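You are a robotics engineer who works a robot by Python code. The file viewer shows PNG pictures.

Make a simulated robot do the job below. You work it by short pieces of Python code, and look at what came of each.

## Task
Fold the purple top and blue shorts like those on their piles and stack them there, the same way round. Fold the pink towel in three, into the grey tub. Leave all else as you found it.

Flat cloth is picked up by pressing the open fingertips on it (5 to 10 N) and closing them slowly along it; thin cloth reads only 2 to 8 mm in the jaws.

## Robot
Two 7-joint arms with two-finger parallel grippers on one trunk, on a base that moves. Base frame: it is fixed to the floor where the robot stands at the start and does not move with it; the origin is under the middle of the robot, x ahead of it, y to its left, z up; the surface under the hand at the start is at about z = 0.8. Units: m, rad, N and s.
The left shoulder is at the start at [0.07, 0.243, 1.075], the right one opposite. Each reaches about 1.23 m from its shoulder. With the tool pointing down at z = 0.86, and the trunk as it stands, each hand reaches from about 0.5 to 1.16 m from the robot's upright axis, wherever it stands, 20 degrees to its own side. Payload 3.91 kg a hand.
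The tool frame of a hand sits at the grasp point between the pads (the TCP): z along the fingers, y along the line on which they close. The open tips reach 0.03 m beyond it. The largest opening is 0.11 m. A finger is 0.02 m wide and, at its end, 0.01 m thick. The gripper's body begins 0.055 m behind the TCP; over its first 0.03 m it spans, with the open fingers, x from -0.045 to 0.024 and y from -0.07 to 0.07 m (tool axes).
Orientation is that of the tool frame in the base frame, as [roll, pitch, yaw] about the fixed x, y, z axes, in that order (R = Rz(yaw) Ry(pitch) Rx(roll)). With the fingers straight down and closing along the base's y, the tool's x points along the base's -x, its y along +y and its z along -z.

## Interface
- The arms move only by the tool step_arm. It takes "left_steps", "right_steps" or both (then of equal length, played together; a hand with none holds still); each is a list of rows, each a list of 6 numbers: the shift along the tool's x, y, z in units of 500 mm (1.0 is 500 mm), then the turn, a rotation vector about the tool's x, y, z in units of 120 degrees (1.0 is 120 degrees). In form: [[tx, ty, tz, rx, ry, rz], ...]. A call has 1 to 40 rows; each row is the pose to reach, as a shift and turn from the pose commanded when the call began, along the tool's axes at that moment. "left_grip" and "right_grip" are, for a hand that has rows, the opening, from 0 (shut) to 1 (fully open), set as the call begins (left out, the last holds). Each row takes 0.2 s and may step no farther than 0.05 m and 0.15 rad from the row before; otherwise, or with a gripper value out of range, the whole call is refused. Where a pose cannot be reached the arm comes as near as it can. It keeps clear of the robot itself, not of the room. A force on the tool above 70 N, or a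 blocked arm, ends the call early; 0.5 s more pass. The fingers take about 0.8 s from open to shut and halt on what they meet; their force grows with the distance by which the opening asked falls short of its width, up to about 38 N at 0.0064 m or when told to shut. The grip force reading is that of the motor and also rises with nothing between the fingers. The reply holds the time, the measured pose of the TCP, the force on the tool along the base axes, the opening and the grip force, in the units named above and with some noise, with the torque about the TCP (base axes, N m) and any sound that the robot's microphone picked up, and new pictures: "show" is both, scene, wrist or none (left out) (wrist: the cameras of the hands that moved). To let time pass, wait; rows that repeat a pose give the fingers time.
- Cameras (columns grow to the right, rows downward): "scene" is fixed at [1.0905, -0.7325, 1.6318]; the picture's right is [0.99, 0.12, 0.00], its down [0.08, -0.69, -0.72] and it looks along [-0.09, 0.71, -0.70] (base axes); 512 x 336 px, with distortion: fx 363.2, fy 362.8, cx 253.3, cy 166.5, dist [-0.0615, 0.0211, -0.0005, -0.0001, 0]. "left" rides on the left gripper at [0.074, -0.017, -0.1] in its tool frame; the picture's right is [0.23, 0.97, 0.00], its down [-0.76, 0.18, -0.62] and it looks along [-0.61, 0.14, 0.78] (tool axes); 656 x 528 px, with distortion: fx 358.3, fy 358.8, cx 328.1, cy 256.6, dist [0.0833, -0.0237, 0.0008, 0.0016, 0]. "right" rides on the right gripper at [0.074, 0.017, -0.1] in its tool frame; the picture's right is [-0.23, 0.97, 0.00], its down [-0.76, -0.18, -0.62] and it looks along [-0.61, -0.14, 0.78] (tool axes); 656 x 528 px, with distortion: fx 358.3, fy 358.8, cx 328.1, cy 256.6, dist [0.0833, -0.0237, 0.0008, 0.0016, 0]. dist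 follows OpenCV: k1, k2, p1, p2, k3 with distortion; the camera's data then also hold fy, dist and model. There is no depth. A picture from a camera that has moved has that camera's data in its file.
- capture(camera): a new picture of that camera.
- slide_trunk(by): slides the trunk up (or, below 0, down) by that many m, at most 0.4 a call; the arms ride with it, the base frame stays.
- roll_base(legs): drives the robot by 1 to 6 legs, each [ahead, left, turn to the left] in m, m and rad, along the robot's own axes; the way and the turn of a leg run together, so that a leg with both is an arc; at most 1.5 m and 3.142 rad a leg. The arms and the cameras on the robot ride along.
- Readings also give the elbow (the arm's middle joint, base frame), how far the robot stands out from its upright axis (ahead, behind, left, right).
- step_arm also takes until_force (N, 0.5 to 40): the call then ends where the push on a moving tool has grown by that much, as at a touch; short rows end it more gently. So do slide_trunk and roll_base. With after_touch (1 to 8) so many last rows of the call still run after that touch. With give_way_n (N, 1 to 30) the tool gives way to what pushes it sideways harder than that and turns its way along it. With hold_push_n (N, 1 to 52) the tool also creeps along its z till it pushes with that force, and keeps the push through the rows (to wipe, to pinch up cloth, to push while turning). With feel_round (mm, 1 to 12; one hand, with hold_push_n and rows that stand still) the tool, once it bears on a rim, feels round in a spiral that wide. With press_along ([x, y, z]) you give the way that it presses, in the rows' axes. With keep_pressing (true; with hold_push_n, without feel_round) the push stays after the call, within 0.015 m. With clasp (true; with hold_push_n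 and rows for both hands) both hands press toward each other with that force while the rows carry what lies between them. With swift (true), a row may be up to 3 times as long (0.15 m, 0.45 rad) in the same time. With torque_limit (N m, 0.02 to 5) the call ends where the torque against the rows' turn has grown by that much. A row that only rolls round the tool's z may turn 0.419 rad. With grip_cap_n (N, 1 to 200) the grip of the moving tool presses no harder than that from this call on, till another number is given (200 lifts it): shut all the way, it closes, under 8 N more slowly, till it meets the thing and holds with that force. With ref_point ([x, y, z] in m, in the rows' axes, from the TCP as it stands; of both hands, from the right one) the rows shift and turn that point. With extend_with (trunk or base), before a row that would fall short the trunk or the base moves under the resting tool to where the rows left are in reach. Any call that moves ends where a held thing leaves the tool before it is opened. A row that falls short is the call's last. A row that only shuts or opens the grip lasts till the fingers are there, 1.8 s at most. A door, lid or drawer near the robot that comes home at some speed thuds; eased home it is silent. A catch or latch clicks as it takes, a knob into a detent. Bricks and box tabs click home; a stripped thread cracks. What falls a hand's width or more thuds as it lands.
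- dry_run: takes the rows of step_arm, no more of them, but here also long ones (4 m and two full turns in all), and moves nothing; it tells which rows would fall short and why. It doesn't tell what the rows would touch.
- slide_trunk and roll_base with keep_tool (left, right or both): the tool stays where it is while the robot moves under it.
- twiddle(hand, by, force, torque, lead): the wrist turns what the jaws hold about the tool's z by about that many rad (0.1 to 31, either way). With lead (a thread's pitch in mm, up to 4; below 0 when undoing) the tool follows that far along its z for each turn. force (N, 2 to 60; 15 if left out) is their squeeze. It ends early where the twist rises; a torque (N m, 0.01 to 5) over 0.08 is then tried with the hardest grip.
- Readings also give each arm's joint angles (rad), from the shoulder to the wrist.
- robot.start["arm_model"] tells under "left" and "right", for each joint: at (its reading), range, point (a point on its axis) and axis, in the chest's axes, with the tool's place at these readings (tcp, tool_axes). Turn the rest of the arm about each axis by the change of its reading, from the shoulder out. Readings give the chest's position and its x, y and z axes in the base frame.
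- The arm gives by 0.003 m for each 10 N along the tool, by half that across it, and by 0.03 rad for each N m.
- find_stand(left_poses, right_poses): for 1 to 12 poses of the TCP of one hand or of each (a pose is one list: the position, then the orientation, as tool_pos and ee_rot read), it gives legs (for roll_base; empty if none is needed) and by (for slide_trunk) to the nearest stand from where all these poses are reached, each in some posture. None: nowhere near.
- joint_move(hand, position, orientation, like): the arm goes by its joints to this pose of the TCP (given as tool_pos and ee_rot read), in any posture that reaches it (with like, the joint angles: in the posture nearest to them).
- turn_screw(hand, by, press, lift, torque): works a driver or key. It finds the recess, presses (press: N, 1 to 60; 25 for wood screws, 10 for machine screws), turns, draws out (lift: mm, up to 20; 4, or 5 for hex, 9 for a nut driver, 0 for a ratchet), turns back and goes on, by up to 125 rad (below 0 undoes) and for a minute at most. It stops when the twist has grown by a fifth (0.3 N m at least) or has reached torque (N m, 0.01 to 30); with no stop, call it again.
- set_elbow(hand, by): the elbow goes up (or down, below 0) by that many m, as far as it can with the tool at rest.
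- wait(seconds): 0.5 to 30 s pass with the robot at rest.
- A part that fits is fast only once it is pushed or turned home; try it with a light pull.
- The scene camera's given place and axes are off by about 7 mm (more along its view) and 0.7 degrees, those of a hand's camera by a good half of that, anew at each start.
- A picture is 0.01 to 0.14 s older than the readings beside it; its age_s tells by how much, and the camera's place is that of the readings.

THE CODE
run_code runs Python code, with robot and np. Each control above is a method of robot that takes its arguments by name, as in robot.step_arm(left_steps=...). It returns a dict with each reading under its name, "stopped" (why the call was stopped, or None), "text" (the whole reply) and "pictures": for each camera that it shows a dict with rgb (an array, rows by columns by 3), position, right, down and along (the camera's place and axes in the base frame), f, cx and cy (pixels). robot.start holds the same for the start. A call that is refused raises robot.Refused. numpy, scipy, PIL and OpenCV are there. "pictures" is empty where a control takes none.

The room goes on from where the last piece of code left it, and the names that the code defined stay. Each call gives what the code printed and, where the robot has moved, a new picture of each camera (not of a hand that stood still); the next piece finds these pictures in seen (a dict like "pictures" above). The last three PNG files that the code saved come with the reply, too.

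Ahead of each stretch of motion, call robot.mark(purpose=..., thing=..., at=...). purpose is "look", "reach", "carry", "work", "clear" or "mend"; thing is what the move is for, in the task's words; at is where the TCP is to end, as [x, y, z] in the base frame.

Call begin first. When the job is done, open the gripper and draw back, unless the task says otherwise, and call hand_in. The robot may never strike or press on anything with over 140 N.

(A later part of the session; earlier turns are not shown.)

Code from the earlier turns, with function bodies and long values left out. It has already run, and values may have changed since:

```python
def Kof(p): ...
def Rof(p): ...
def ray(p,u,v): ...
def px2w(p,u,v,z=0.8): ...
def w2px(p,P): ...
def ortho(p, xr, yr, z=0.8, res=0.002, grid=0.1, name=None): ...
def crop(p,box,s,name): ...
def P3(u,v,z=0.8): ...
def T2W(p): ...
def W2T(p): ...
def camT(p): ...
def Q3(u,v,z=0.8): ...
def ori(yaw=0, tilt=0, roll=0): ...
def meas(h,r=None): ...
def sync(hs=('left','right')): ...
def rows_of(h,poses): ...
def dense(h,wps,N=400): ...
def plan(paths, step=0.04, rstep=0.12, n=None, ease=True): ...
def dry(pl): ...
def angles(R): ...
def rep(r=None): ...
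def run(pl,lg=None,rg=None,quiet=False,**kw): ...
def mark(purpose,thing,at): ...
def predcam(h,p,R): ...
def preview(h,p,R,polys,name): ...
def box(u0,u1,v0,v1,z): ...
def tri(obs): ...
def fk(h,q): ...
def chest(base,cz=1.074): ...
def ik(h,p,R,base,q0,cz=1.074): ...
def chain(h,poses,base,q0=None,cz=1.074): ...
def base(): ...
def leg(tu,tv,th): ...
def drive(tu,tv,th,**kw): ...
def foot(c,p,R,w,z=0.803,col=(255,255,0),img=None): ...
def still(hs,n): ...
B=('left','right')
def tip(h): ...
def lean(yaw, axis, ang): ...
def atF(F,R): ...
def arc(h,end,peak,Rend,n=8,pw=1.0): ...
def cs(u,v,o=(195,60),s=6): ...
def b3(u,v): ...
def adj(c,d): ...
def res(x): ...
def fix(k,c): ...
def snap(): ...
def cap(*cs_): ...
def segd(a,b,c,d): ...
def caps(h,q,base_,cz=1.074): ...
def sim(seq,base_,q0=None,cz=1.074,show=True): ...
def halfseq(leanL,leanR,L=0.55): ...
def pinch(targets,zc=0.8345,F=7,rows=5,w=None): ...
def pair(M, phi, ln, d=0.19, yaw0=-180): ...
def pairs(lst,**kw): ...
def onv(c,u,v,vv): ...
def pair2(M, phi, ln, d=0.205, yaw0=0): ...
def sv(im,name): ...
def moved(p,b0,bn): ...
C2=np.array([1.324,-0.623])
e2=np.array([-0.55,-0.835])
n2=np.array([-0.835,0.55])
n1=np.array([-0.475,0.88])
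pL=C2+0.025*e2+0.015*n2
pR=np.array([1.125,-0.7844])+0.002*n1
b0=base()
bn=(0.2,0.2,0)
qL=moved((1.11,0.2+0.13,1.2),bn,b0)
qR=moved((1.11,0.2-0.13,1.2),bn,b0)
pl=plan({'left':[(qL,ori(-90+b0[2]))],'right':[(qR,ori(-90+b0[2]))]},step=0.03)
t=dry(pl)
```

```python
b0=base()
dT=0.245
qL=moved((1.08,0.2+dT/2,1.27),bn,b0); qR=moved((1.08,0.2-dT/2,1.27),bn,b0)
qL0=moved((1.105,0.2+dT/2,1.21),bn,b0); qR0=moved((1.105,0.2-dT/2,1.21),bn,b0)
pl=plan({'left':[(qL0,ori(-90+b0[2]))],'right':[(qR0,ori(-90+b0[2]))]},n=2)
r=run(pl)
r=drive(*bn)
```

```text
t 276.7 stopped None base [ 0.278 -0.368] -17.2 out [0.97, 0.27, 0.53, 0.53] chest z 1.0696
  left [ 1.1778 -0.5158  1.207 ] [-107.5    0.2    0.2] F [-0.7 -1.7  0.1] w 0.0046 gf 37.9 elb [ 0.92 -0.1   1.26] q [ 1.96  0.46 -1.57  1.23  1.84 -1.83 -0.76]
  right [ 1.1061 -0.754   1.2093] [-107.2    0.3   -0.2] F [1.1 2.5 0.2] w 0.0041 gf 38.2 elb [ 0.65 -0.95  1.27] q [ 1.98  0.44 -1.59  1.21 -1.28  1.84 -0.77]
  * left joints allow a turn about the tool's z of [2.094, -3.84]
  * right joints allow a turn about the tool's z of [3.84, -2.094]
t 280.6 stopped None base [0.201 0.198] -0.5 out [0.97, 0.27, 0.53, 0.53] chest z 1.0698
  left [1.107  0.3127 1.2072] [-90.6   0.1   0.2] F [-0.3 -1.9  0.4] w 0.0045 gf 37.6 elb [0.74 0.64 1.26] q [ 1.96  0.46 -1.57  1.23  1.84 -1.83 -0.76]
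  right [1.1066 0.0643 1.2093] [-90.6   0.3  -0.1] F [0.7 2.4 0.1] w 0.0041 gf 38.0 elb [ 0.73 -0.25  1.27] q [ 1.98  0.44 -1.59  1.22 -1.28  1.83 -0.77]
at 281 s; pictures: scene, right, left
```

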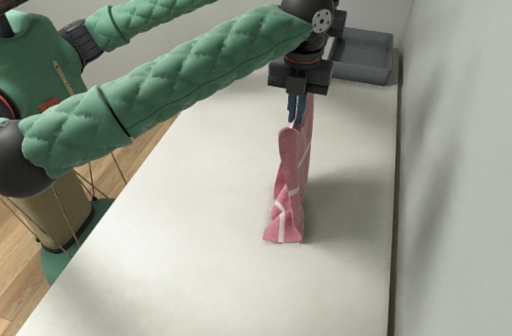

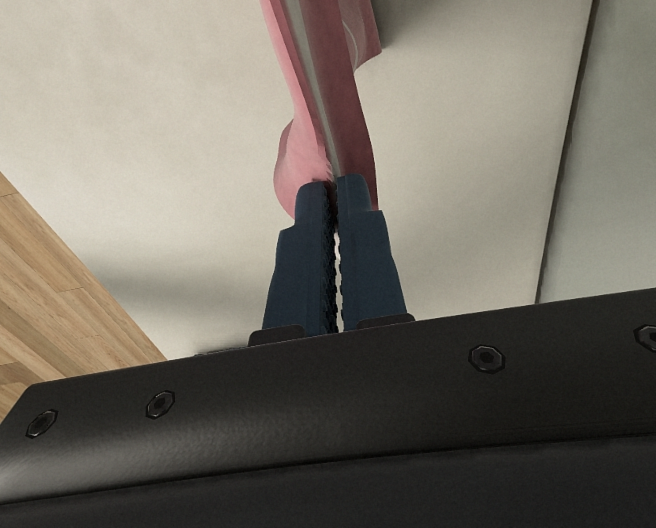

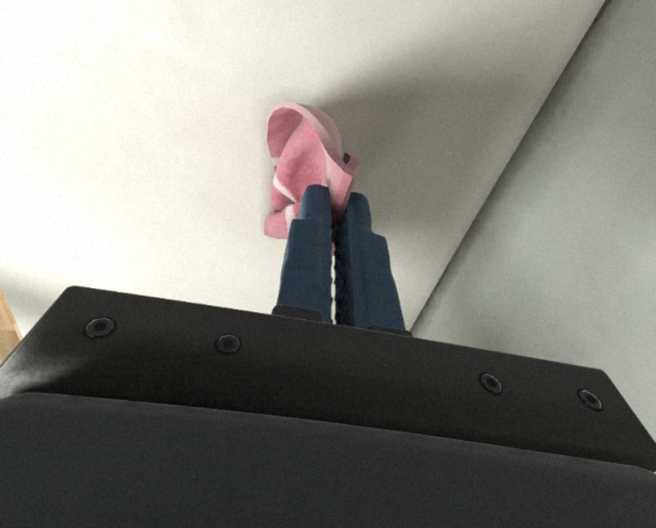

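```python
S50=cap('scene','left','right')
crop(S50['scene'],(240,80,340,260),6,'/tmp/c0.png')
dT=0.243
def pairT(M,phi=0,ln=0,d=None):
    # hands on a line along v at phi=0 (left at +v); ln>0: fingers point +u
    d=d or dT
    L,R_=pair2(M,-90+phi,ln,d); return L,R_
seq=[pairT((1.07,0.19,1.38),0,0)]
_=sim(seq,base())
pl=plan({'left':[s[0] for s in seq],'right':[s[1] for s in seq]},step=0.035)
t=dry(pl); print(t)
if 'fall short' not in t:
    r=run(pl)
    S51=cap('scene','left','right')
    crop(S51['scene'],(220,0,360,260),4,'/tmp/c1.png')
```

```text
err 0.000 0.00 clear 0.090 vmax 0.65 elbL [0.7  0.57 1.39] elbR [ 0.69 -0.18  1.39] qL [ 2.2  0.3 -1.7  0.9  2.  -2.  -0.9] qR [ 2.2  0.3 -1.7  0.9 -1.1  2.  -0.9]
every row is in reach
t 284.1 stopped None base [0.201 0.198] -0.7 out [0.93, 0.27, 0.48, 0.47] chest z 1.0699
  left [1.0692 0.3107 1.41  ] [-90.1   0.1   0. ] F [-0.4  0.2  0.2] w 0.0045 gf 38.0 elb [0.68 0.57 1.41] q [ 2.28  0.33 -1.81  0.97  2.13 -1.94 -0.89]
  right [1.0691 0.0689 1.4093] [-90.    0.1   0.1] F [ 0.8  0.5 -0.4] w 0.0041 gf 38.1 elb [ 0.67 -0.18  1.41] q [ 2.3   0.31 -1.85  0.96 -0.98  1.92 -0.93]
  * left joints allow a turn about the tool's z of [2.094, -4.189]
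  * right joints allow a turn about the tool's z of [4.189, -2.094]
at 284 s; pictures: scene, right, left, c0.png, c1.png
```

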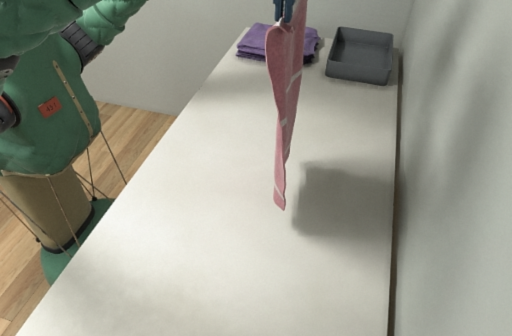

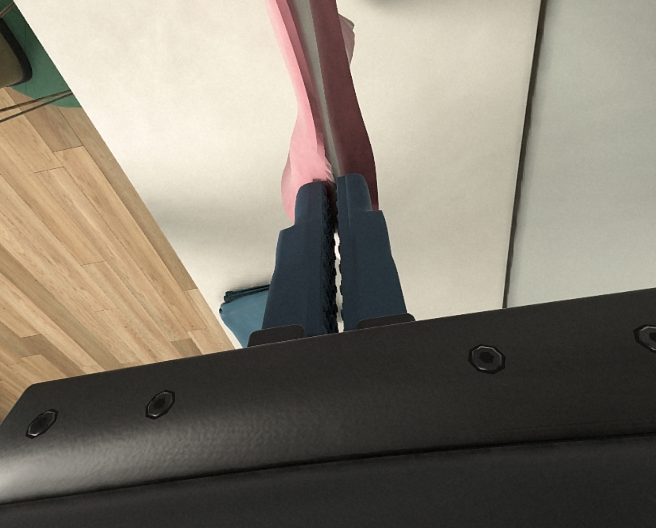

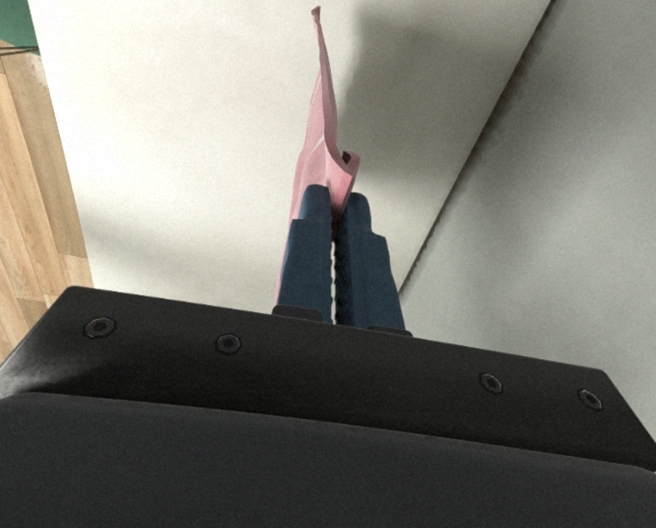

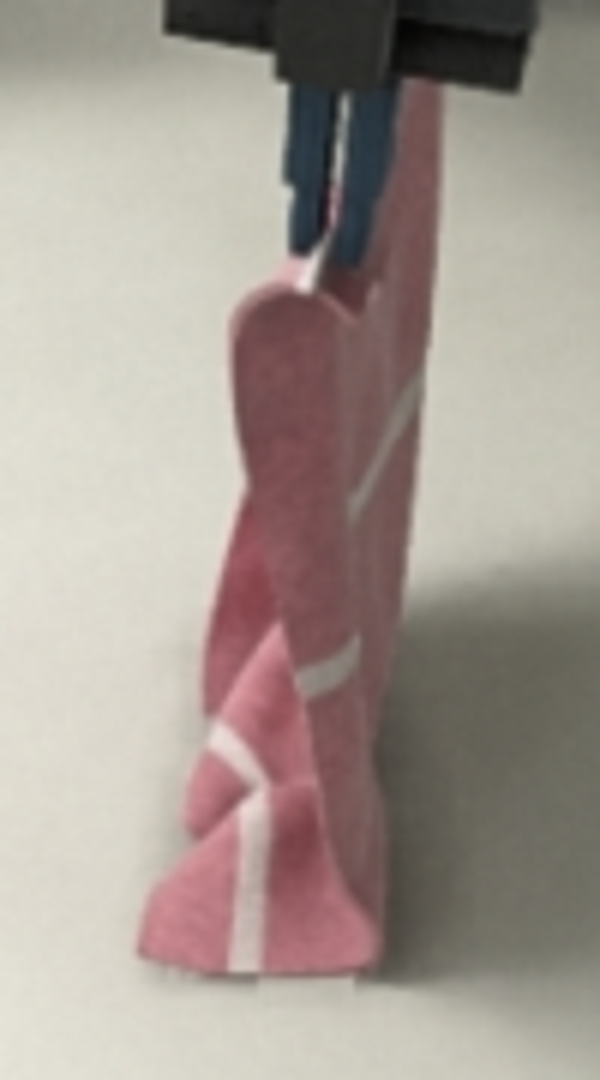

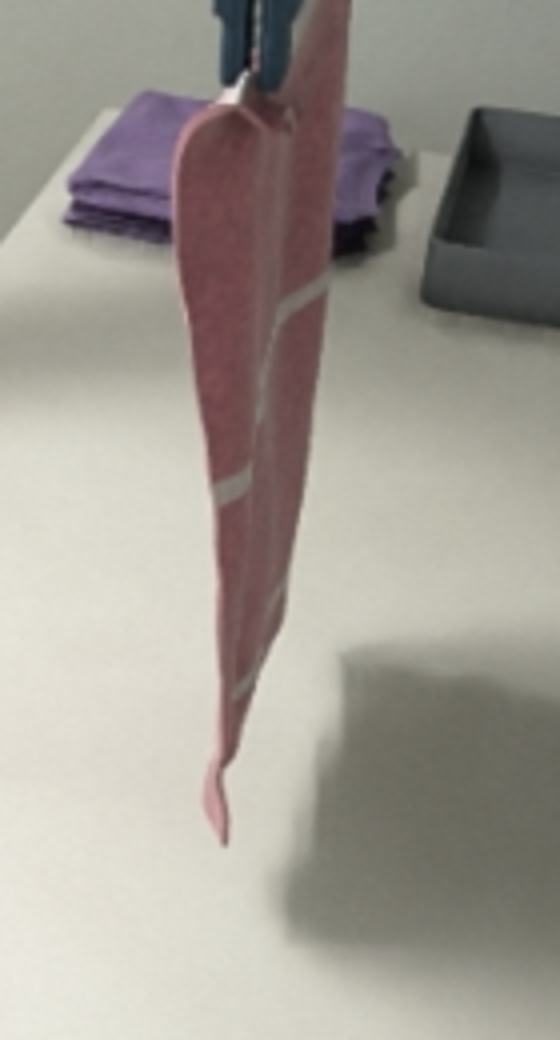

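```python
def onplane(c,u,v,ax,val):
    o,dv=ray(c,u,v) if len(ray(c,u,v))==2 else (c['position'],ray(c,u,v))
    return o+dv*(val-o[ax])/dv[ax]
sc=S51['scene']
for nm,(x,y) in dict(botR=(225,845),s3R=(235,695),s3L=(287,585),s2R=(215,497),s2L=(328,285),s1R=(230,100)).items():
    px=(220+x/4,y/4)
    print(nm,[onplane(sc,*px,1,vv).round(3) for vv in ((0.04,0.045) if nm.endswith('R') else (0.335,0.34))])
print([onplane(S51['left'],317,8,1,vv).round(3) for vv in (0.33,0.34,0.35)])
crop(S51['left'],(260,0,400,240),5,'/tmp/c2.png')
crop(S51['right'],(240,0,420,240),5,'/tmp/c3.png')
```

```text
botR [array([1.089, 0.04 , 0.907]), array([1.088, 0.045, 0.9  ])]
s3R [array([1.089, 0.04 , 1.043]), array([1.088, 0.045, 1.037])]
s3L [array([1.068, 0.335, 0.871]), array([1.067, 0.34 , 0.867])]
s2R [array([1.072, 0.04 , 1.18 ]), array([1.071, 0.045, 1.176])]
s2L [array([1.077, 0.335, 1.139]), array([1.076, 0.34 , 1.136])]
s1R [array([1.07 , 0.04 , 1.384]), array([1.069, 0.045, 1.382])]
[array([1.046, 0.33 , 0.847]), array([1.047, 0.34 , 0.966]), array([1.048, 0.35 , 1.084])]
at 284 s; pictures: c2.png, c3.png
```

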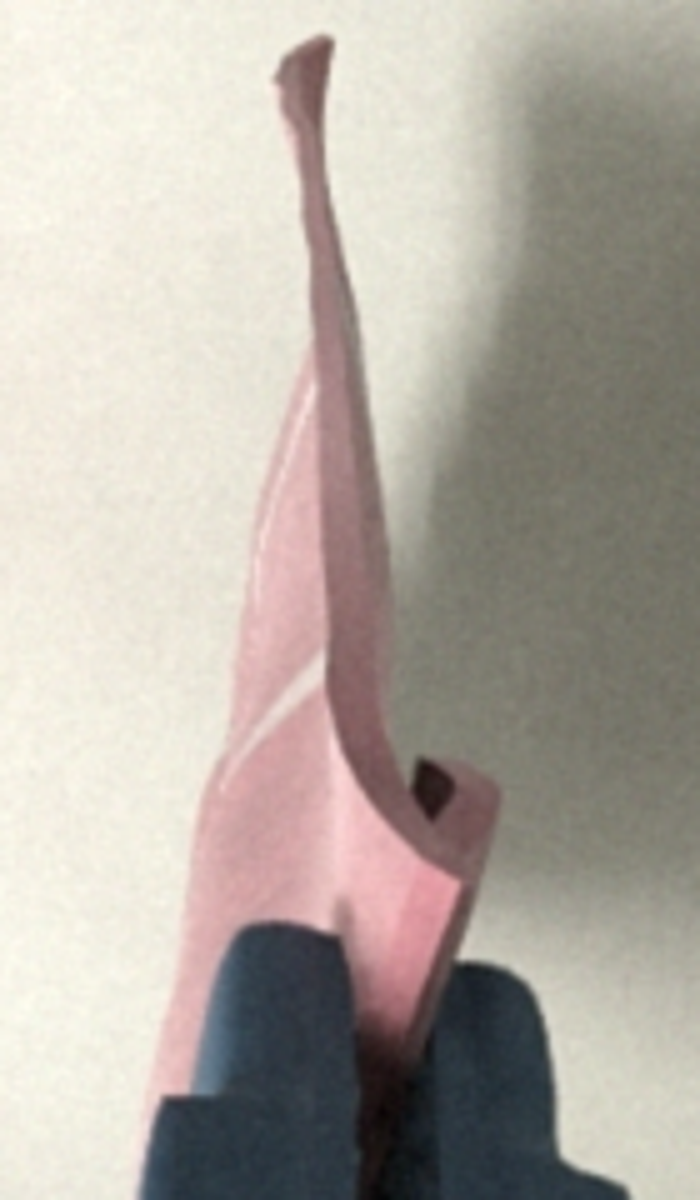

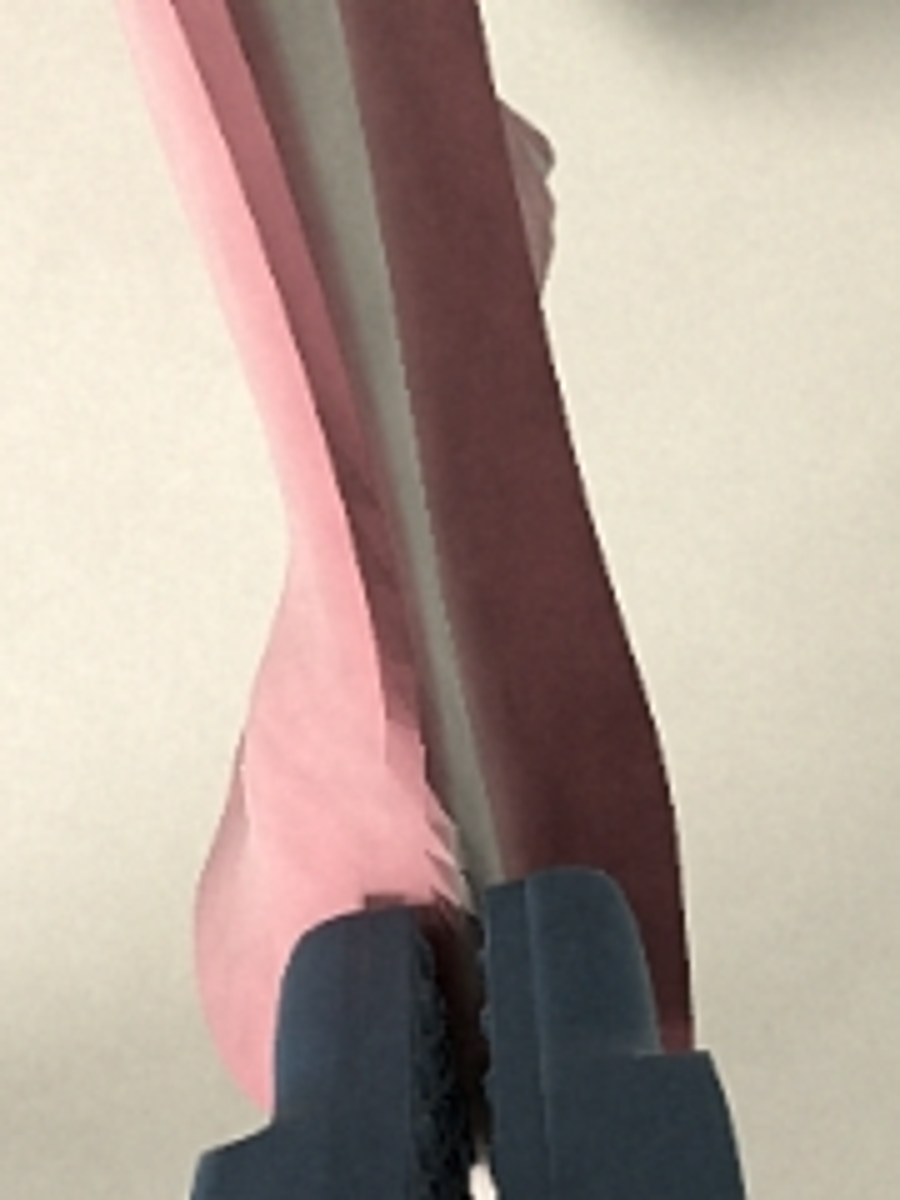

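```python
Vt=0.19
mark('work','pink towel',(1.22,Vt,0.98))
s1=[pairT((0.90,Vt,1.345)),pairT((0.77,Vt,1.305))]
s2=[pairT((0.85,Vt,1.262)),pairT((1.03,Vt,1.115)),pairT((1.22,Vt,0.955))]
_=sim(s1+s2,base())
pl=plan({'left':[s[0] for s in s1],'right':[s[1] for s in s1]},step=0.03)
t=dry(pl); print(t)
if 'fall short' not in t:
    r=run(pl)
    pl=plan({'left':[s[0] for s in s2],'right':[s[1] for s in s2]},step=0.03)
    t=dry(pl); print(t)
    if 'fall short' not in t:
        r=run(pl)
        S52=cap('scene','left','right')
        ortho(S52['scene'],(0.7,1.35),(-0.05,0.45),z=0.803,res=0.001,grid=0.05,name='/tmp/os.png')
```

```text
err 0.000 0.00 clear 0.090 vmax 0.77 elbL [0.61 0.69 1.41] elbR [ 0.59 -0.3   1.42] qL [ 2.4  0.6 -1.8  1.5  2.2 -1.8 -0.6] qR [ 2.4  0.6 -1.8  1.5 -0.9  1.8 -0.6]
  err 0.000 0.00 clear 0.090 vmax 0.83 elbL [0.56 0.75 1.41] elbR [ 0.54 -0.36  1.42] qL [ 2.5  0.7 -1.8  1.9  2.3 -1.8 -0.4] qR [ 2.5  0.7 -1.8  1.9 -0.8  1.7 -0.4]
  err 0.000 0.00 clear 0.090 vmax 0.82 elbL [0.6  0.74 1.39] elbR [ 0.58 -0.35  1.4 ] qL [ 2.4  0.7 -1.8  1.8  2.2 -1.7 -0.5] qR [ 2.4  0.6 -1.9  1.8 -0.9  1.7 -0.5]
  err 0.000 0.00 clear 0.090 vmax 0.76 elbL [0.69 0.68 1.32] elbR [ 0.68 -0.29  1.33] qL [ 2.1  0.5 -1.9  1.5  2.  -1.6 -0.7] qR [ 2.2  0.5 -2.   1.5 -1.1  1.5 -0.7]
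  err 0.000 0.00 clear 0.090 vmax 0.64 elbL [0.79 0.56 1.2 ] elbR [ 0.78 -0.17  1.21] qL [ 1.8  0.3 -2.   0.9  2.  -1.5 -1. ] qR [ 1.9  0.3 -2.   0.9 -1.1  1.5 -1. ]
every row is in reach
t 287.9 stopped None base [0.201 0.198] -0.7 out [0.63, 0.27, 0.65, 0.64] chest z 1.0702
  left [0.769  0.3117 1.3351] [-90.    0.1   0. ] F [ 0.  -0.1  0.4] w 0.0045 gf 38.2 elb [0.56 0.75 1.41] q [ 2.46  0.7  -1.73  1.87  2.33 -1.77 -0.37]
  right [0.7688 0.068  1.3348] [-90.    0.1   0.1] F [ 0.8  0.6 -0.4] w 0.0041 gf 37.8 elb [ 0.54 -0.37  1.42] q [ 2.5   0.69 -1.78  1.87 -0.8   1.74 -0.42]
  * left joints allow a turn about the tool's z of [2.793, -3.665]
  * right joints allow a turn about the tool's z of [3.84, -2.793]
every row is in reach
t 293.6 stopped None base [0.201 0.198] -0.7 out [1.08, 0.27, 0.48, 0.47] chest z 1.0696
  left [1.2195 0.3119 0.9847] [-90.    0.2   0. ] F [-0.2 -0.1  0.7] w 0.0045 gf 38.4 elb [0.78 0.58 1.21] q [ 1.86  0.34 -1.93  1.01  1.94 -1.49 -0.94]
  right [1.2192 0.0685 0.9846] [-90.    0.    0.1] F [0.7 0.6 0.4] w 0.0041 gf 38.1 elb [ 0.77 -0.18  1.22] q [ 1.88  0.31 -1.97  1.   -1.17  1.48 -0.97]
  * left joints allow a turn about the tool's z of [1.92, -4.189]
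  * right joints allow a turn about the tool's z of [4.189, -1.92]
at 294 s; pictures: scene, right, left, os.png
```

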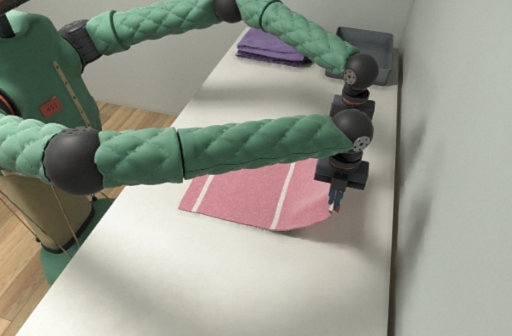

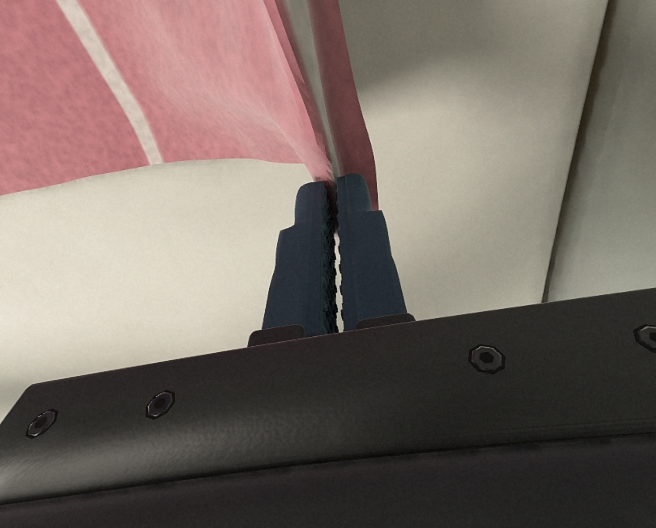

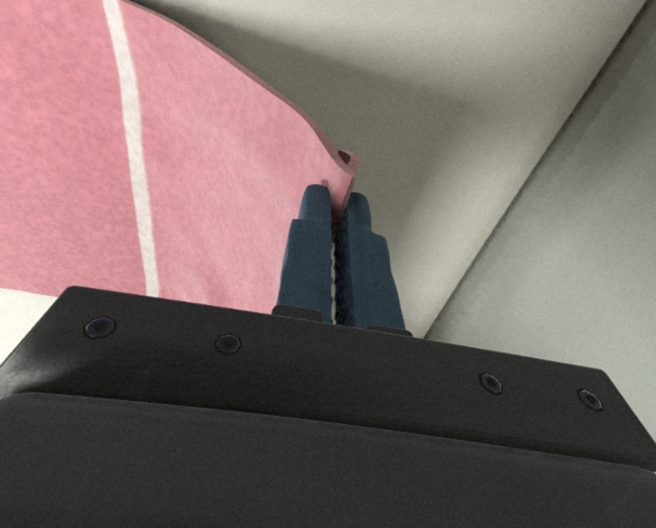

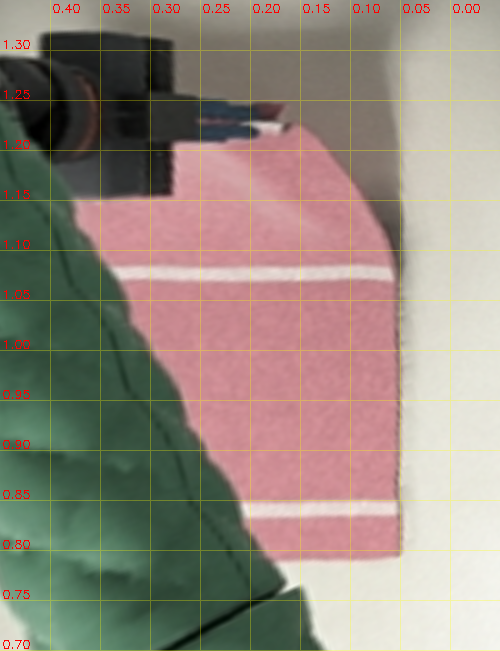

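```python
Vt=0.192
mark('work','pink towel',(1.01,Vt,0.848))
s1=[pairT((1.185,Vt,0.94),0,8),pairT((1.135,Vt,0.922),0,18),pairT((1.08,Vt,0.888),0,30),pairT((1.045,Vt,0.848),0,38),pairT((1.032,Vt,0.826),0,40)]
pl=plan({'left':[s[0] for s in s1],'right':[s[1] for s in s1]},step=0.022,rstep=0.08)
t=dry(pl); print(t,len(pl['left']))
if 'fall short' not in t:
    r=run(pl)
    S53=cap('scene','left','right')
    ortho(S53['scene'],(0.7,1.35),(-0.05,0.45),z=0.803,res=0.001,grid=0.05,name='/tmp/os.png')
```

```text
every row is in reach 14
t 297.5 stopped None base [0.201 0.198] -0.7 out [0.84, 0.27, 0.64, 0.63] chest z 1.07
  left [1.0115 0.3141 0.8483] [-90.   -0.   39.9] F [ 0.3 -0.1  0.5] w 0.0043 gf 38.2 elb [0.71 0.73 1.21] q [ 1.94  0.65 -2.16  2.01  0.9  -1.04  0.08]
  right [1.012  0.0704 0.8487] [-89.9   0.1  39.9] F [ 1.1  1.  -0.8] w 0.0041 gf 37.5 elb [ 0.7  -0.35  1.21] q [ 1.93  0.63 -2.15  2.   -2.24  1.03  0.07]
  * left joints allow a turn about the tool's z of [3.316, -4.538]
  * right joints allow a turn about the tool's z of [3.84, -3.316]
at 297 s; pictures: scene, right, left, os.png
```

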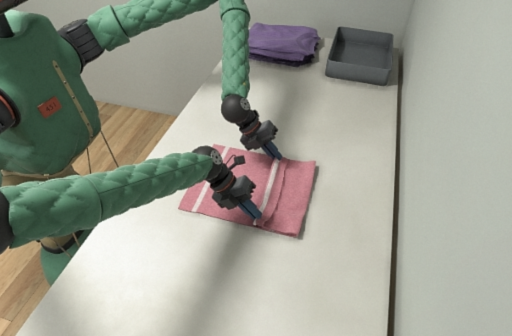

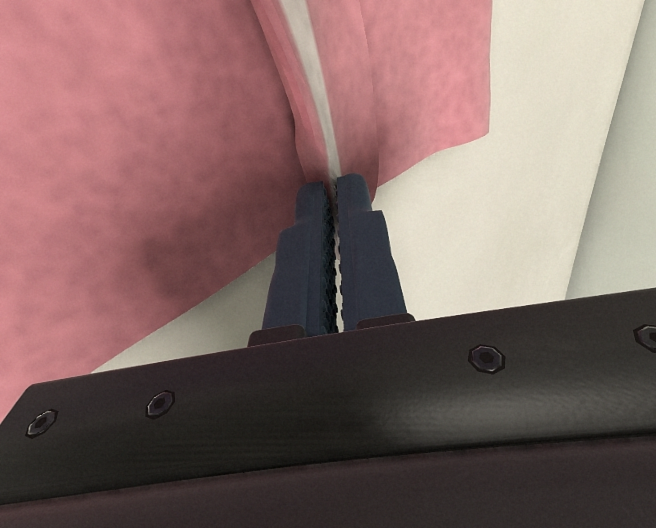

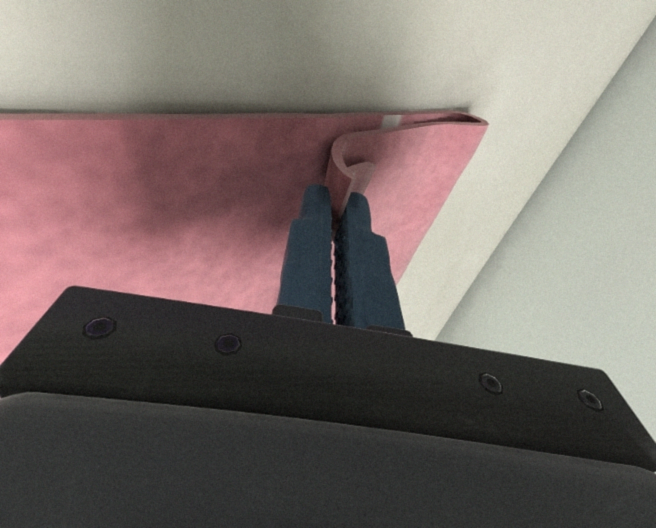

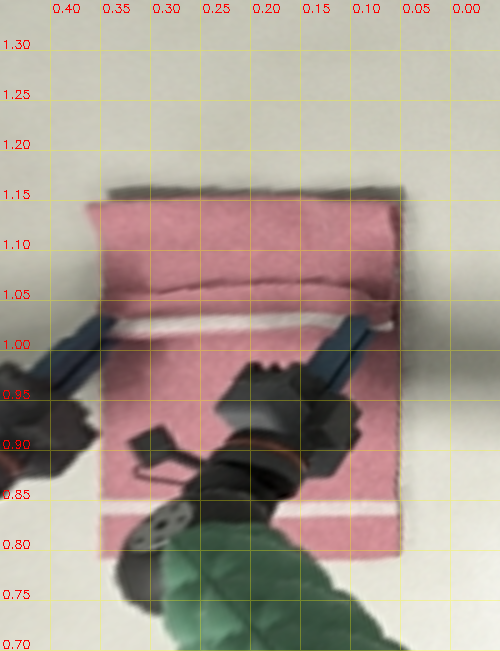

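```python
s1=[pairT((1.054,Vt,0.828),0,40)]
pl=plan({'left':[s[0] for s in s1],'right':[s[1] for s in s1]},n=3,ease=False)
r=run(pl,quiet=True)
S54=cap('scene','left','right')
ortho(S54['scene'],(0.7,1.35),(-0.05,0.45),z=0.803,res=0.001,grid=0.05,name='/tmp/os.png')
for S in (S53,S54):
    pass
print(px2w(S53['left'],487,123,0.806), px2w(S53['right'],490,133,0.806))
```

```text
[1.18010612 0.33437562 0.806     ] [1.17515604 0.03571729 0.806     ]
at 298 s; pictures: scene, right, left, os.png
```

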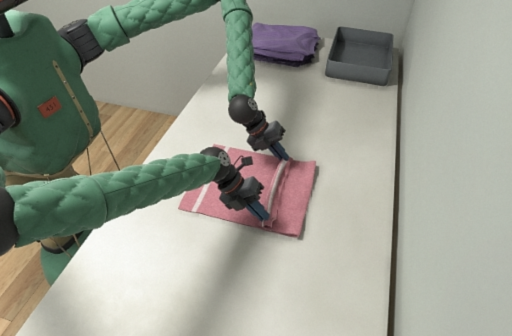

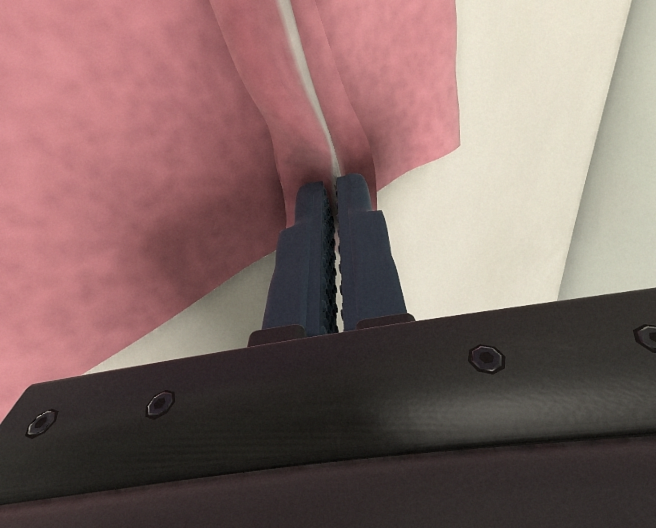

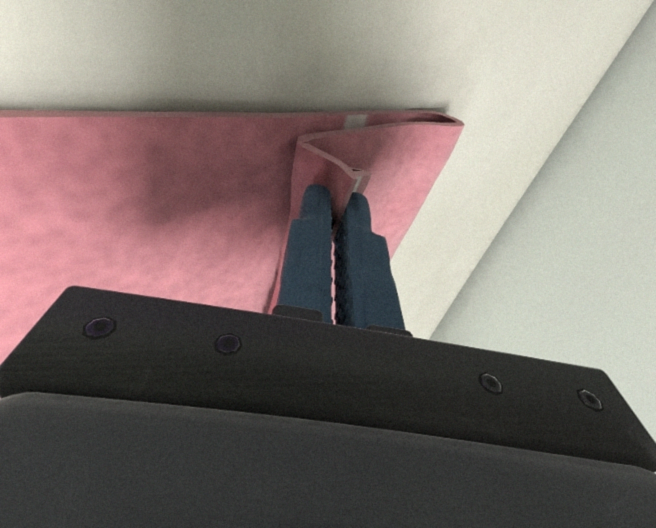

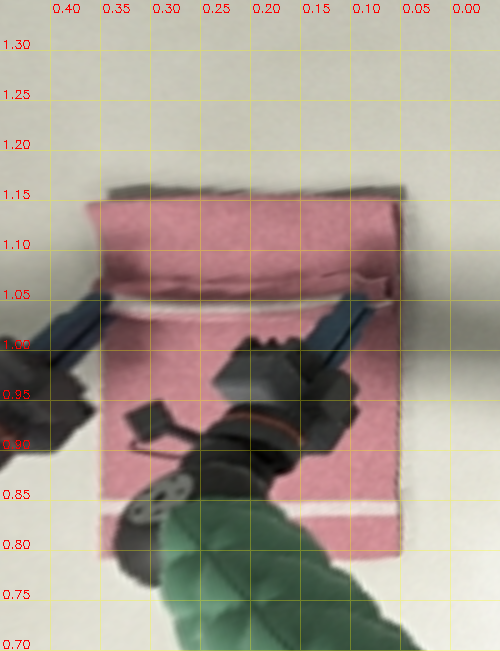

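```python
s1=[pairT((1.03,Vt,0.838),0,42),pairT((1.012,Vt,0.828),0,48)]
pl=plan({'left':[s[0] for s in s1],'right':[s[1] for s in s1]},n=4,ease=False)
r=run(pl,quiet=True)
S55=cap('scene','left','right')
ortho(S55['scene'],(0.7,1.35),(-0.05,0.45),z=0.803,res=0.001,grid=0.05,name='/tmp/os0.png')
sv(S55['left']['rgb'],'l55')
mark('clear','pink towel',(0.82,Vt,0.95))
r=run(still(B,2),lg=0.22,rg=0.22,quiet=True)
s1=[pairT((0.975,Vt,0.832),0,48),pairT((0.93,Vt,0.86),0,40),pairT((0.86,Vt,0.92),0,15)]
pl=plan({'left':[s[0] for s in s1],'right':[s[1] for s in s1]},step=0.025,rstep=0.1)
t=dry(pl); print(t,len(pl['left']))
if 'fall short' not in t:
    r=run(pl)
    S56=cap('scene','left','right')
    ortho(S56['scene'],(0.7,1.35),(-0.05,0.45),z=0.803,res=0.001,grid=0.05,name='/tmp/os.png')
```

```text
every row is in reach 10
t 303.2 stopped None base [0.201 0.198] -0.7 out [0.69, 0.27, 0.67, 0.67] chest z 1.069
  left [0.8515 0.3139 0.9484] [-90.2  -0.1  15.2] F [-0.2 -0.1  0.4] w 0.0244 gf 0.0 elb [0.65 0.77 1.28] q [ 2.13  0.74 -2.06  2.21  1.57 -1.22 -0.14]
  right [0.8513 0.0702 0.9488] [-89.8  -0.1  14.9] F [1. 1. 0.] w 0.0239 gf 0.1 elb [ 0.64 -0.39  1.28] q [ 2.12  0.72 -2.05  2.2  -1.57  1.21 -0.16]
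  * left joints allow a turn about the tool's z of [2.793, -3.142]
  * right joints allow a turn about the tool's z of [3.142, -2.793]
at 303 s; pictures: scene, right, left, os0.png, l55.png, os.png
```

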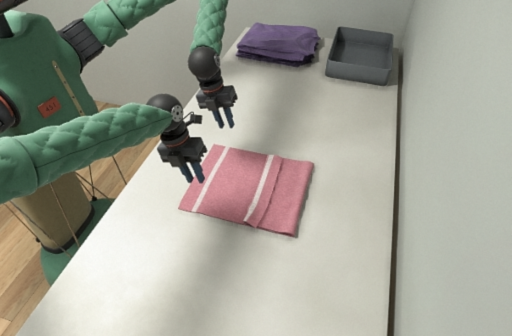

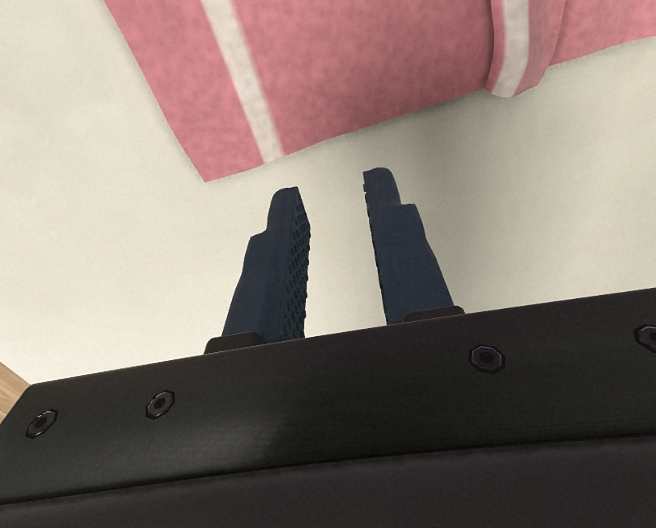

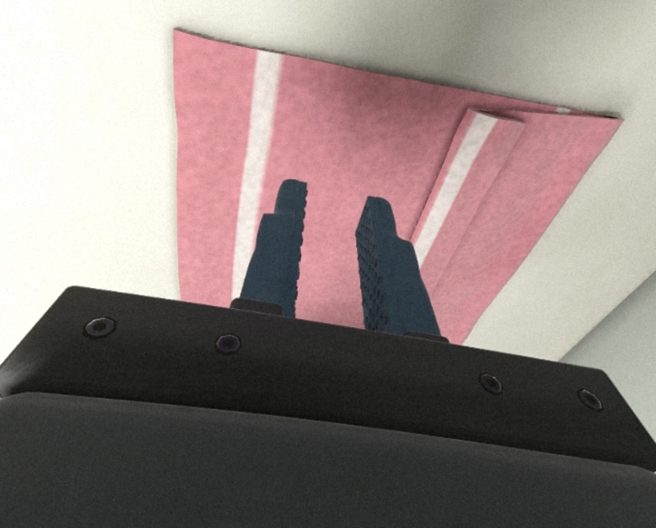

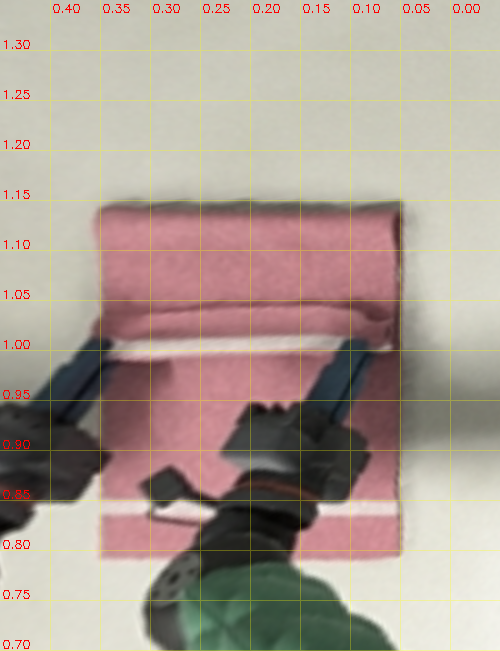

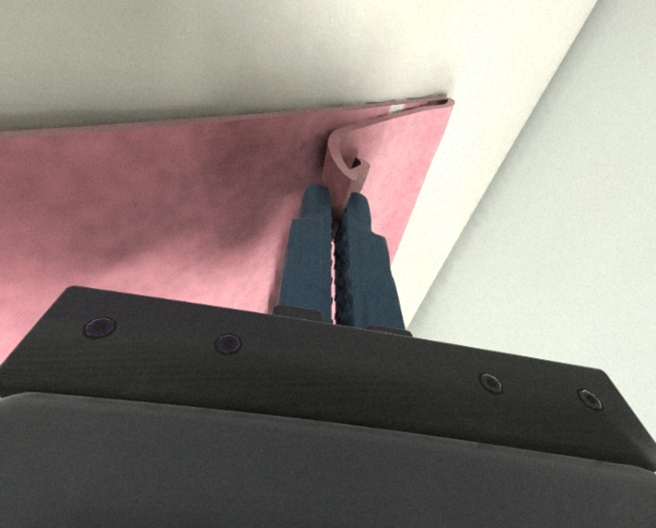

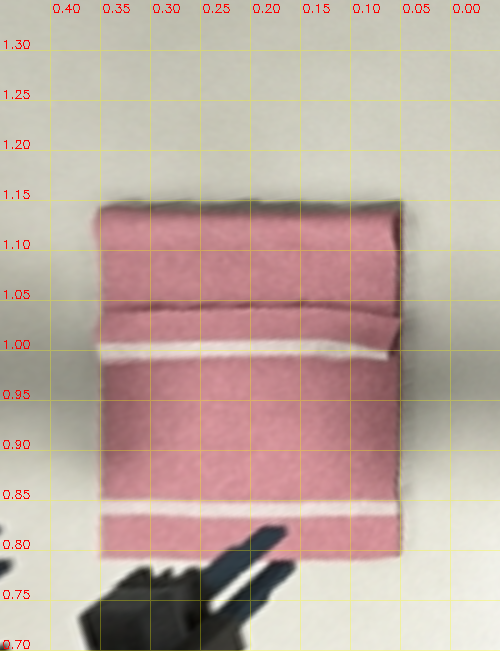

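```python
cl=px2w(S56['left'],174,28,0.803); cr=px2w(S56['right'],205,181,0.803); print(cl,cr)
for (x,y) in ((176,110),(178,200),(181,295)): print(px2w(S56['left'],x,y,0.803).round(4))
for (x,y) in ((160,100),(104,0)): print(px2w(S56['right'],x,y,0.803).round(4))
print('stripe',px2w(S56['left'],269,52,0.803),px2w(S56['right'],273,160,0.803))
print('scene',px2w(S56['scene'],180,209,0.803),px2w(S56['scene'],213,145,0.803))
print('fold',px2w(S56['left'],623,119,0.808),'s2',px2w(S56['left'],562,110,0.803))
# lean limits toward the robot
for b in ((0.2,0.2,0),(0.28,0.2,0)):
  for u in (1.0,1.1):
    for ln in (-25,-35,-45):
        rows,_=sim([pairT((0.8,0.2,0.82),0,0,0.26),pairT((0.9,0.2,0.95),0,ln/2,0.26),pairT((u,0.2,0.825),0,ln,0.26)],b,show=False)
        print(b,u,ln,rows[-1,:2].round(3))
```

```text
[0.79631943 0.34462963 0.803     ] [0.79439431 0.05193517 0.803     ]
[0.7953 0.3024 0.803 ]
[0.7941 0.2393 0.803 ]
[0.7941 0.1426 0.803 ]
[0.7922 0.1053 0.803 ]
[0.7901 0.1528 0.803 ]
stripe [0.84667596 0.34324077 0.803     ] [0.84288224 0.05120915 0.803     ]
scene [0.80251588 0.04990612 0.803     ] [0.79347297 0.34235139 0.803     ]
fold [1.14011307 0.34258148 0.808     ] s2 [1.08026724 0.34099176 0.803     ]
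(0.2, 0.2, 0) 1.0 -25 [0. 0.]
(0.2, 0.2, 0) 1.0 -35 [0. 0.]
(0.2, 0.2, 0) 1.0 -45 [0. 0.]
(0.2, 0.2, 0) 1.1 -25 [0. 0.]
(0.2, 0.2, 0) 1.1 -35 [0. 0.]
(0.2, 0.2, 0) 1.1 -45 [0. 0.]
(0.28, 0.2, 0) 1.0 -25 [0. 0.]
(0.28, 0.2, 0) 1.0 -35 [0. 0.]
(0.28, 0.2, 0) 1.0 -45 [0. 0.]
(0.28, 0.2, 0) 1.1 -25 [0. 0.]
(0.28, 0.2, 0) 1.1 -35 [0. 0.]
(0.28, 0.2, 0) 1.1 -45 [0. 0.]
at 303 s; pictures: none, as the robot has not moved
```

```python
mark('mend','pink towel',(0.82,0.325,0.833))
tL=(0.8205,0.324); tR=(0.819,0.072)
pl=plan({'left':[((*tL,0.885),ori(-90))],'right':[((*tR,0.885),ori(-90))]},step=0.03)
r=run(pl,lg=0.345,rg=0.345,quiet=True)
S57=cap('left','right')
sv(foot(S57['right'],np.array([*tR,0.833]),ori(-90),0.038,z=0.803),'fr')
sv(foot(S57['left'],np.array([*tL,0.833]),ori(-90),0.038,z=0.803),'fl')
rep()
```

```text
t 304.6 stopped None base [0.201 0.198] -0.7 out [0.67, 0.27, 0.68, 0.66] chest z 1.0703
  left [0.8195 0.3246 0.8845] [-90.1   0.1   0.1] F [ 0.  -0.1  0.7] w 0.0384 gf 0.0 elb [0.66 0.78 1.24] q [ 2.03  0.74 -2.09  2.18  1.74 -1.23 -0.24]
  right [0.8174 0.0719 0.8849] [-90.    0.1   0.2] F [1.  0.4 0.2] w 0.0379 gf 0.0 elb [ 0.66 -0.38  1.25] q [ 2.02  0.7  -2.07  2.17 -1.4   1.22 -0.23]
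  * left joints allow a turn about the tool's z of [2.793, -3.316]
  * right joints allow a turn about the tool's z of [3.316, -2.793]
at 305 s; pictures: scene, right, left, fr.png, fl.png
```

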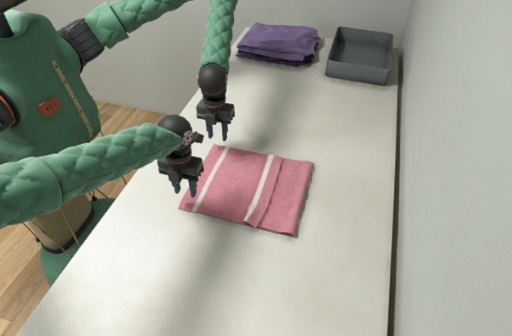

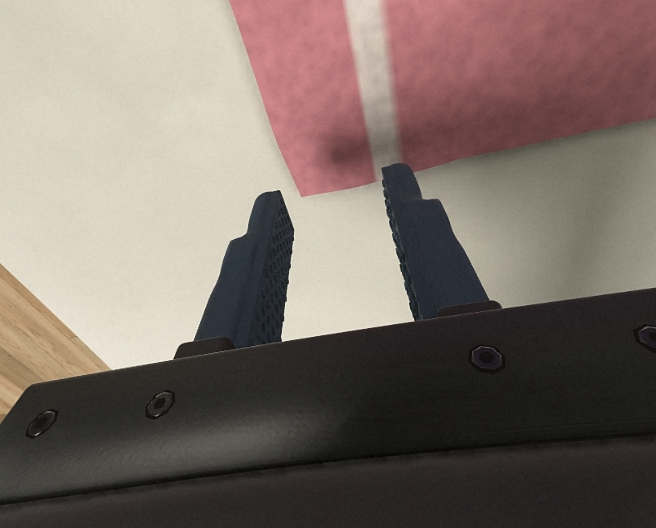

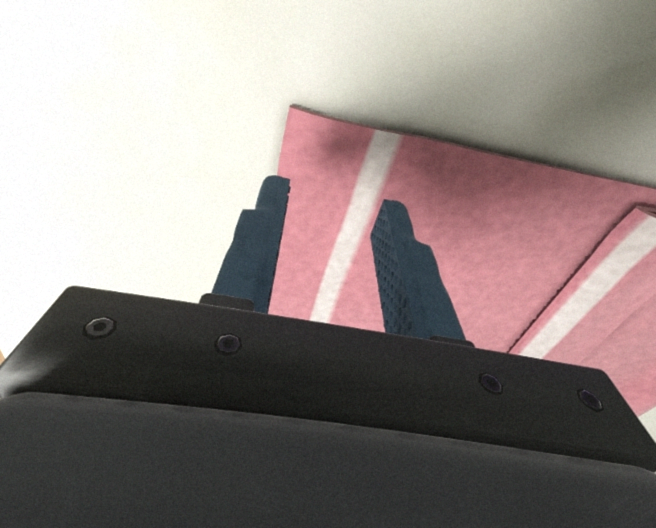

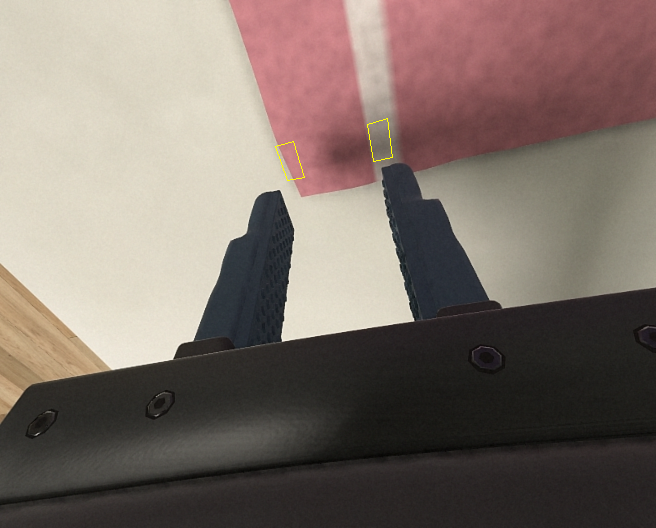

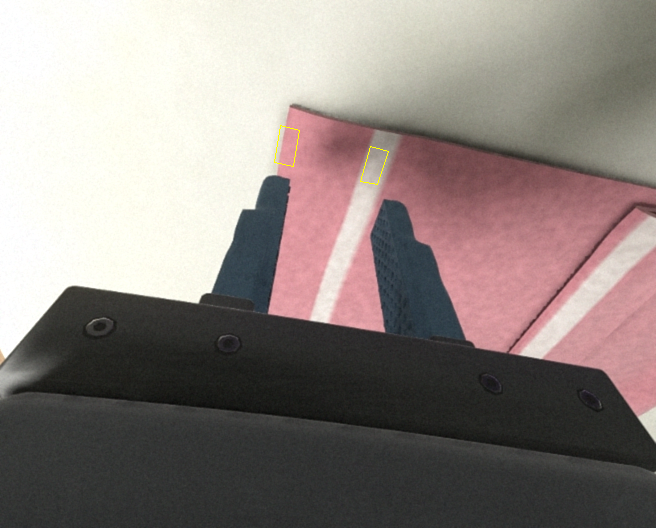

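```python
r=pinch({'left':((0.8192,0.324),ori(-90)),'right':((0.8175,0.072),ori(-90))},zc=0.8335,F=6.5)
```

```text
{'left': (array([0.8189, 0.3245, 0.8337]), [-0.5, 0.6, 6.2]), 'right': (array([0.8166, 0.072 , 0.8335]), [0.4, 0.7, 6.5])}
t 310.6 stopped None base [0.201 0.198] -0.7 out [0.67, 0.27, 0.67, 0.66] chest z 1.0693
  left [0.8185 0.3244 0.8339] [-90.    0.1   0.1] F [-0.6  0.3  6.1] w 0.0133 gf 6.5 elb [0.68 0.77 1.22] q [ 1.97  0.73 -2.13  2.18  1.66 -1.18 -0.2 ]
  right [0.8169 0.0726 0.8338] [-89.8  -0.1   0.1] F [2.3 1.2 6.5] w 0.006 gf 6.2 elb [ 0.68 -0.37  1.22] q [ 1.96  0.69 -2.11  2.17 -1.48  1.17 -0.21]
  * left_mean force [-0.68, 0.47, 6.17]
  * right_mean force [2.29, 0.82, 6.51]
  * left joints allow a turn about the tool's z of [2.793, -3.316]
  * right joints allow a turn about the tool's z of [3.316, -2.793]
at 311 s; pictures: scene, right, left
```

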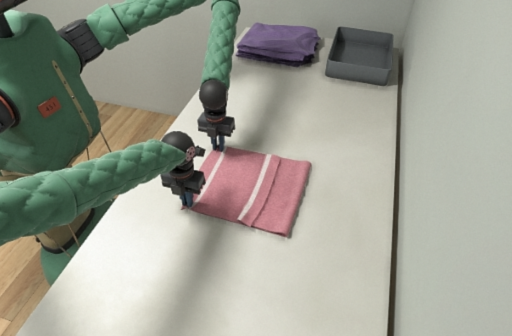

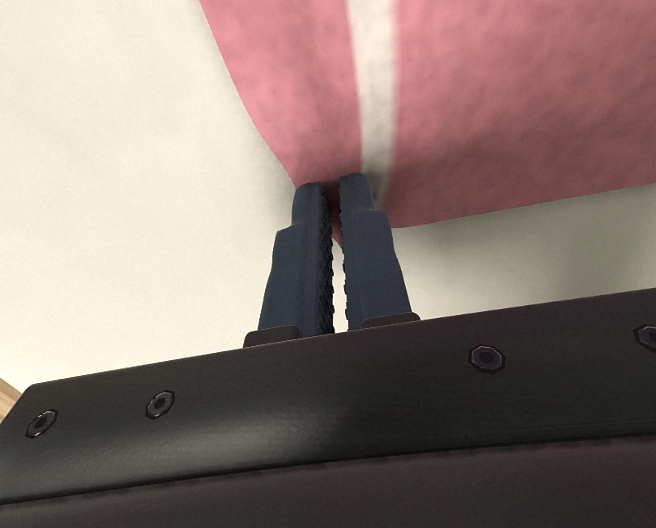

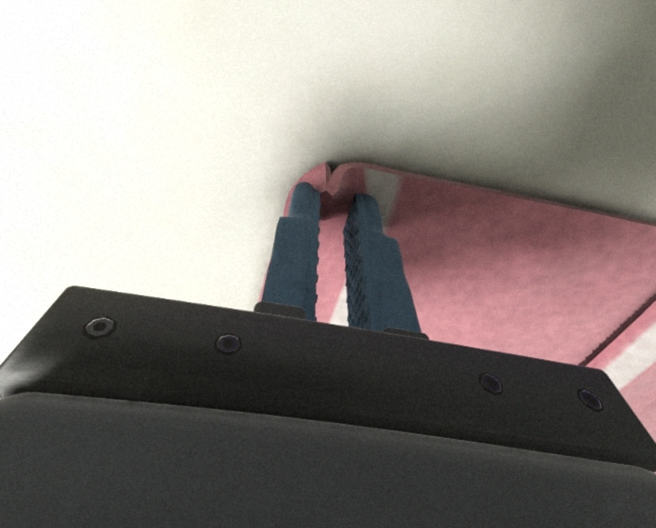

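```python
r=run(still(B,2),lg=0,rg=0,grip_cap_n=200)
dT=0.251; Vt=0.198
s1=[pairT((0.818,Vt,0.83)),pairT((0.83,Vt,0.92))]
pl=plan({'left':[s[0] for s in s1],'right':[s[1] for s in s1]},step=0.025)
r=run(pl)
```

```text
t 311.4 stopped None base [0.201 0.198] -0.7 out [0.67, 0.27, 0.67, 0.66] chest z 1.0693
  left [0.8185 0.3243 0.8338] [-89.9   0.1   0.1] F [ 0.2 -0.2  5.9] w 0.0085 gf 23.1 elb [0.68 0.77 1.22] q [ 1.97  0.73 -2.12  2.18  1.66 -1.18 -0.2 ]
  right [0.8169 0.0726 0.8338] [-89.8  -0.1   0.1] F [2.  1.4 6.3] w 0.006 gf 5.2 elb [ 0.68 -0.37  1.22] q [ 1.96  0.69 -2.11  2.17 -1.48  1.17 -0.21]
  * left_mean force [-0.11, 0.16, 6.41]
  * right_mean force [2.26, 0.92, 6.45]
  * left joints allow a turn about the tool's z of [2.793, -3.316]
  * right joints allow a turn about the tool's z of [3.316, -2.793]
t 313.4 stopped None base [0.201 0.198] -0.7 out [0.69, 0.27, 0.68, 0.66] chest z 1.0702
  left [0.831  0.3233 0.9477] [-90.   -0.3  -0.1] F [-0.  -1.   0.6] w 0.0083 gf 21.9 elb [0.65 0.78 1.27] q [ 2.1   0.75 -2.03  2.14  1.84 -1.3  -0.28]
  right [0.8301 0.0726 0.9482] [-90.4  -0.2  -0. ] F [ 0.6  1.5 -0.3] w 0.0032 gf 38.0 elb [ 0.65 -0.38  1.27] q [ 2.09  0.71 -2.02  2.13 -1.29  1.29 -0.28]
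  * left joints allow a turn about the tool's z of [2.618, -3.491]
  * right joints allow a turn about the tool's z of [3.491, -2.618]
at 314 s; pictures: scene, right, left
```

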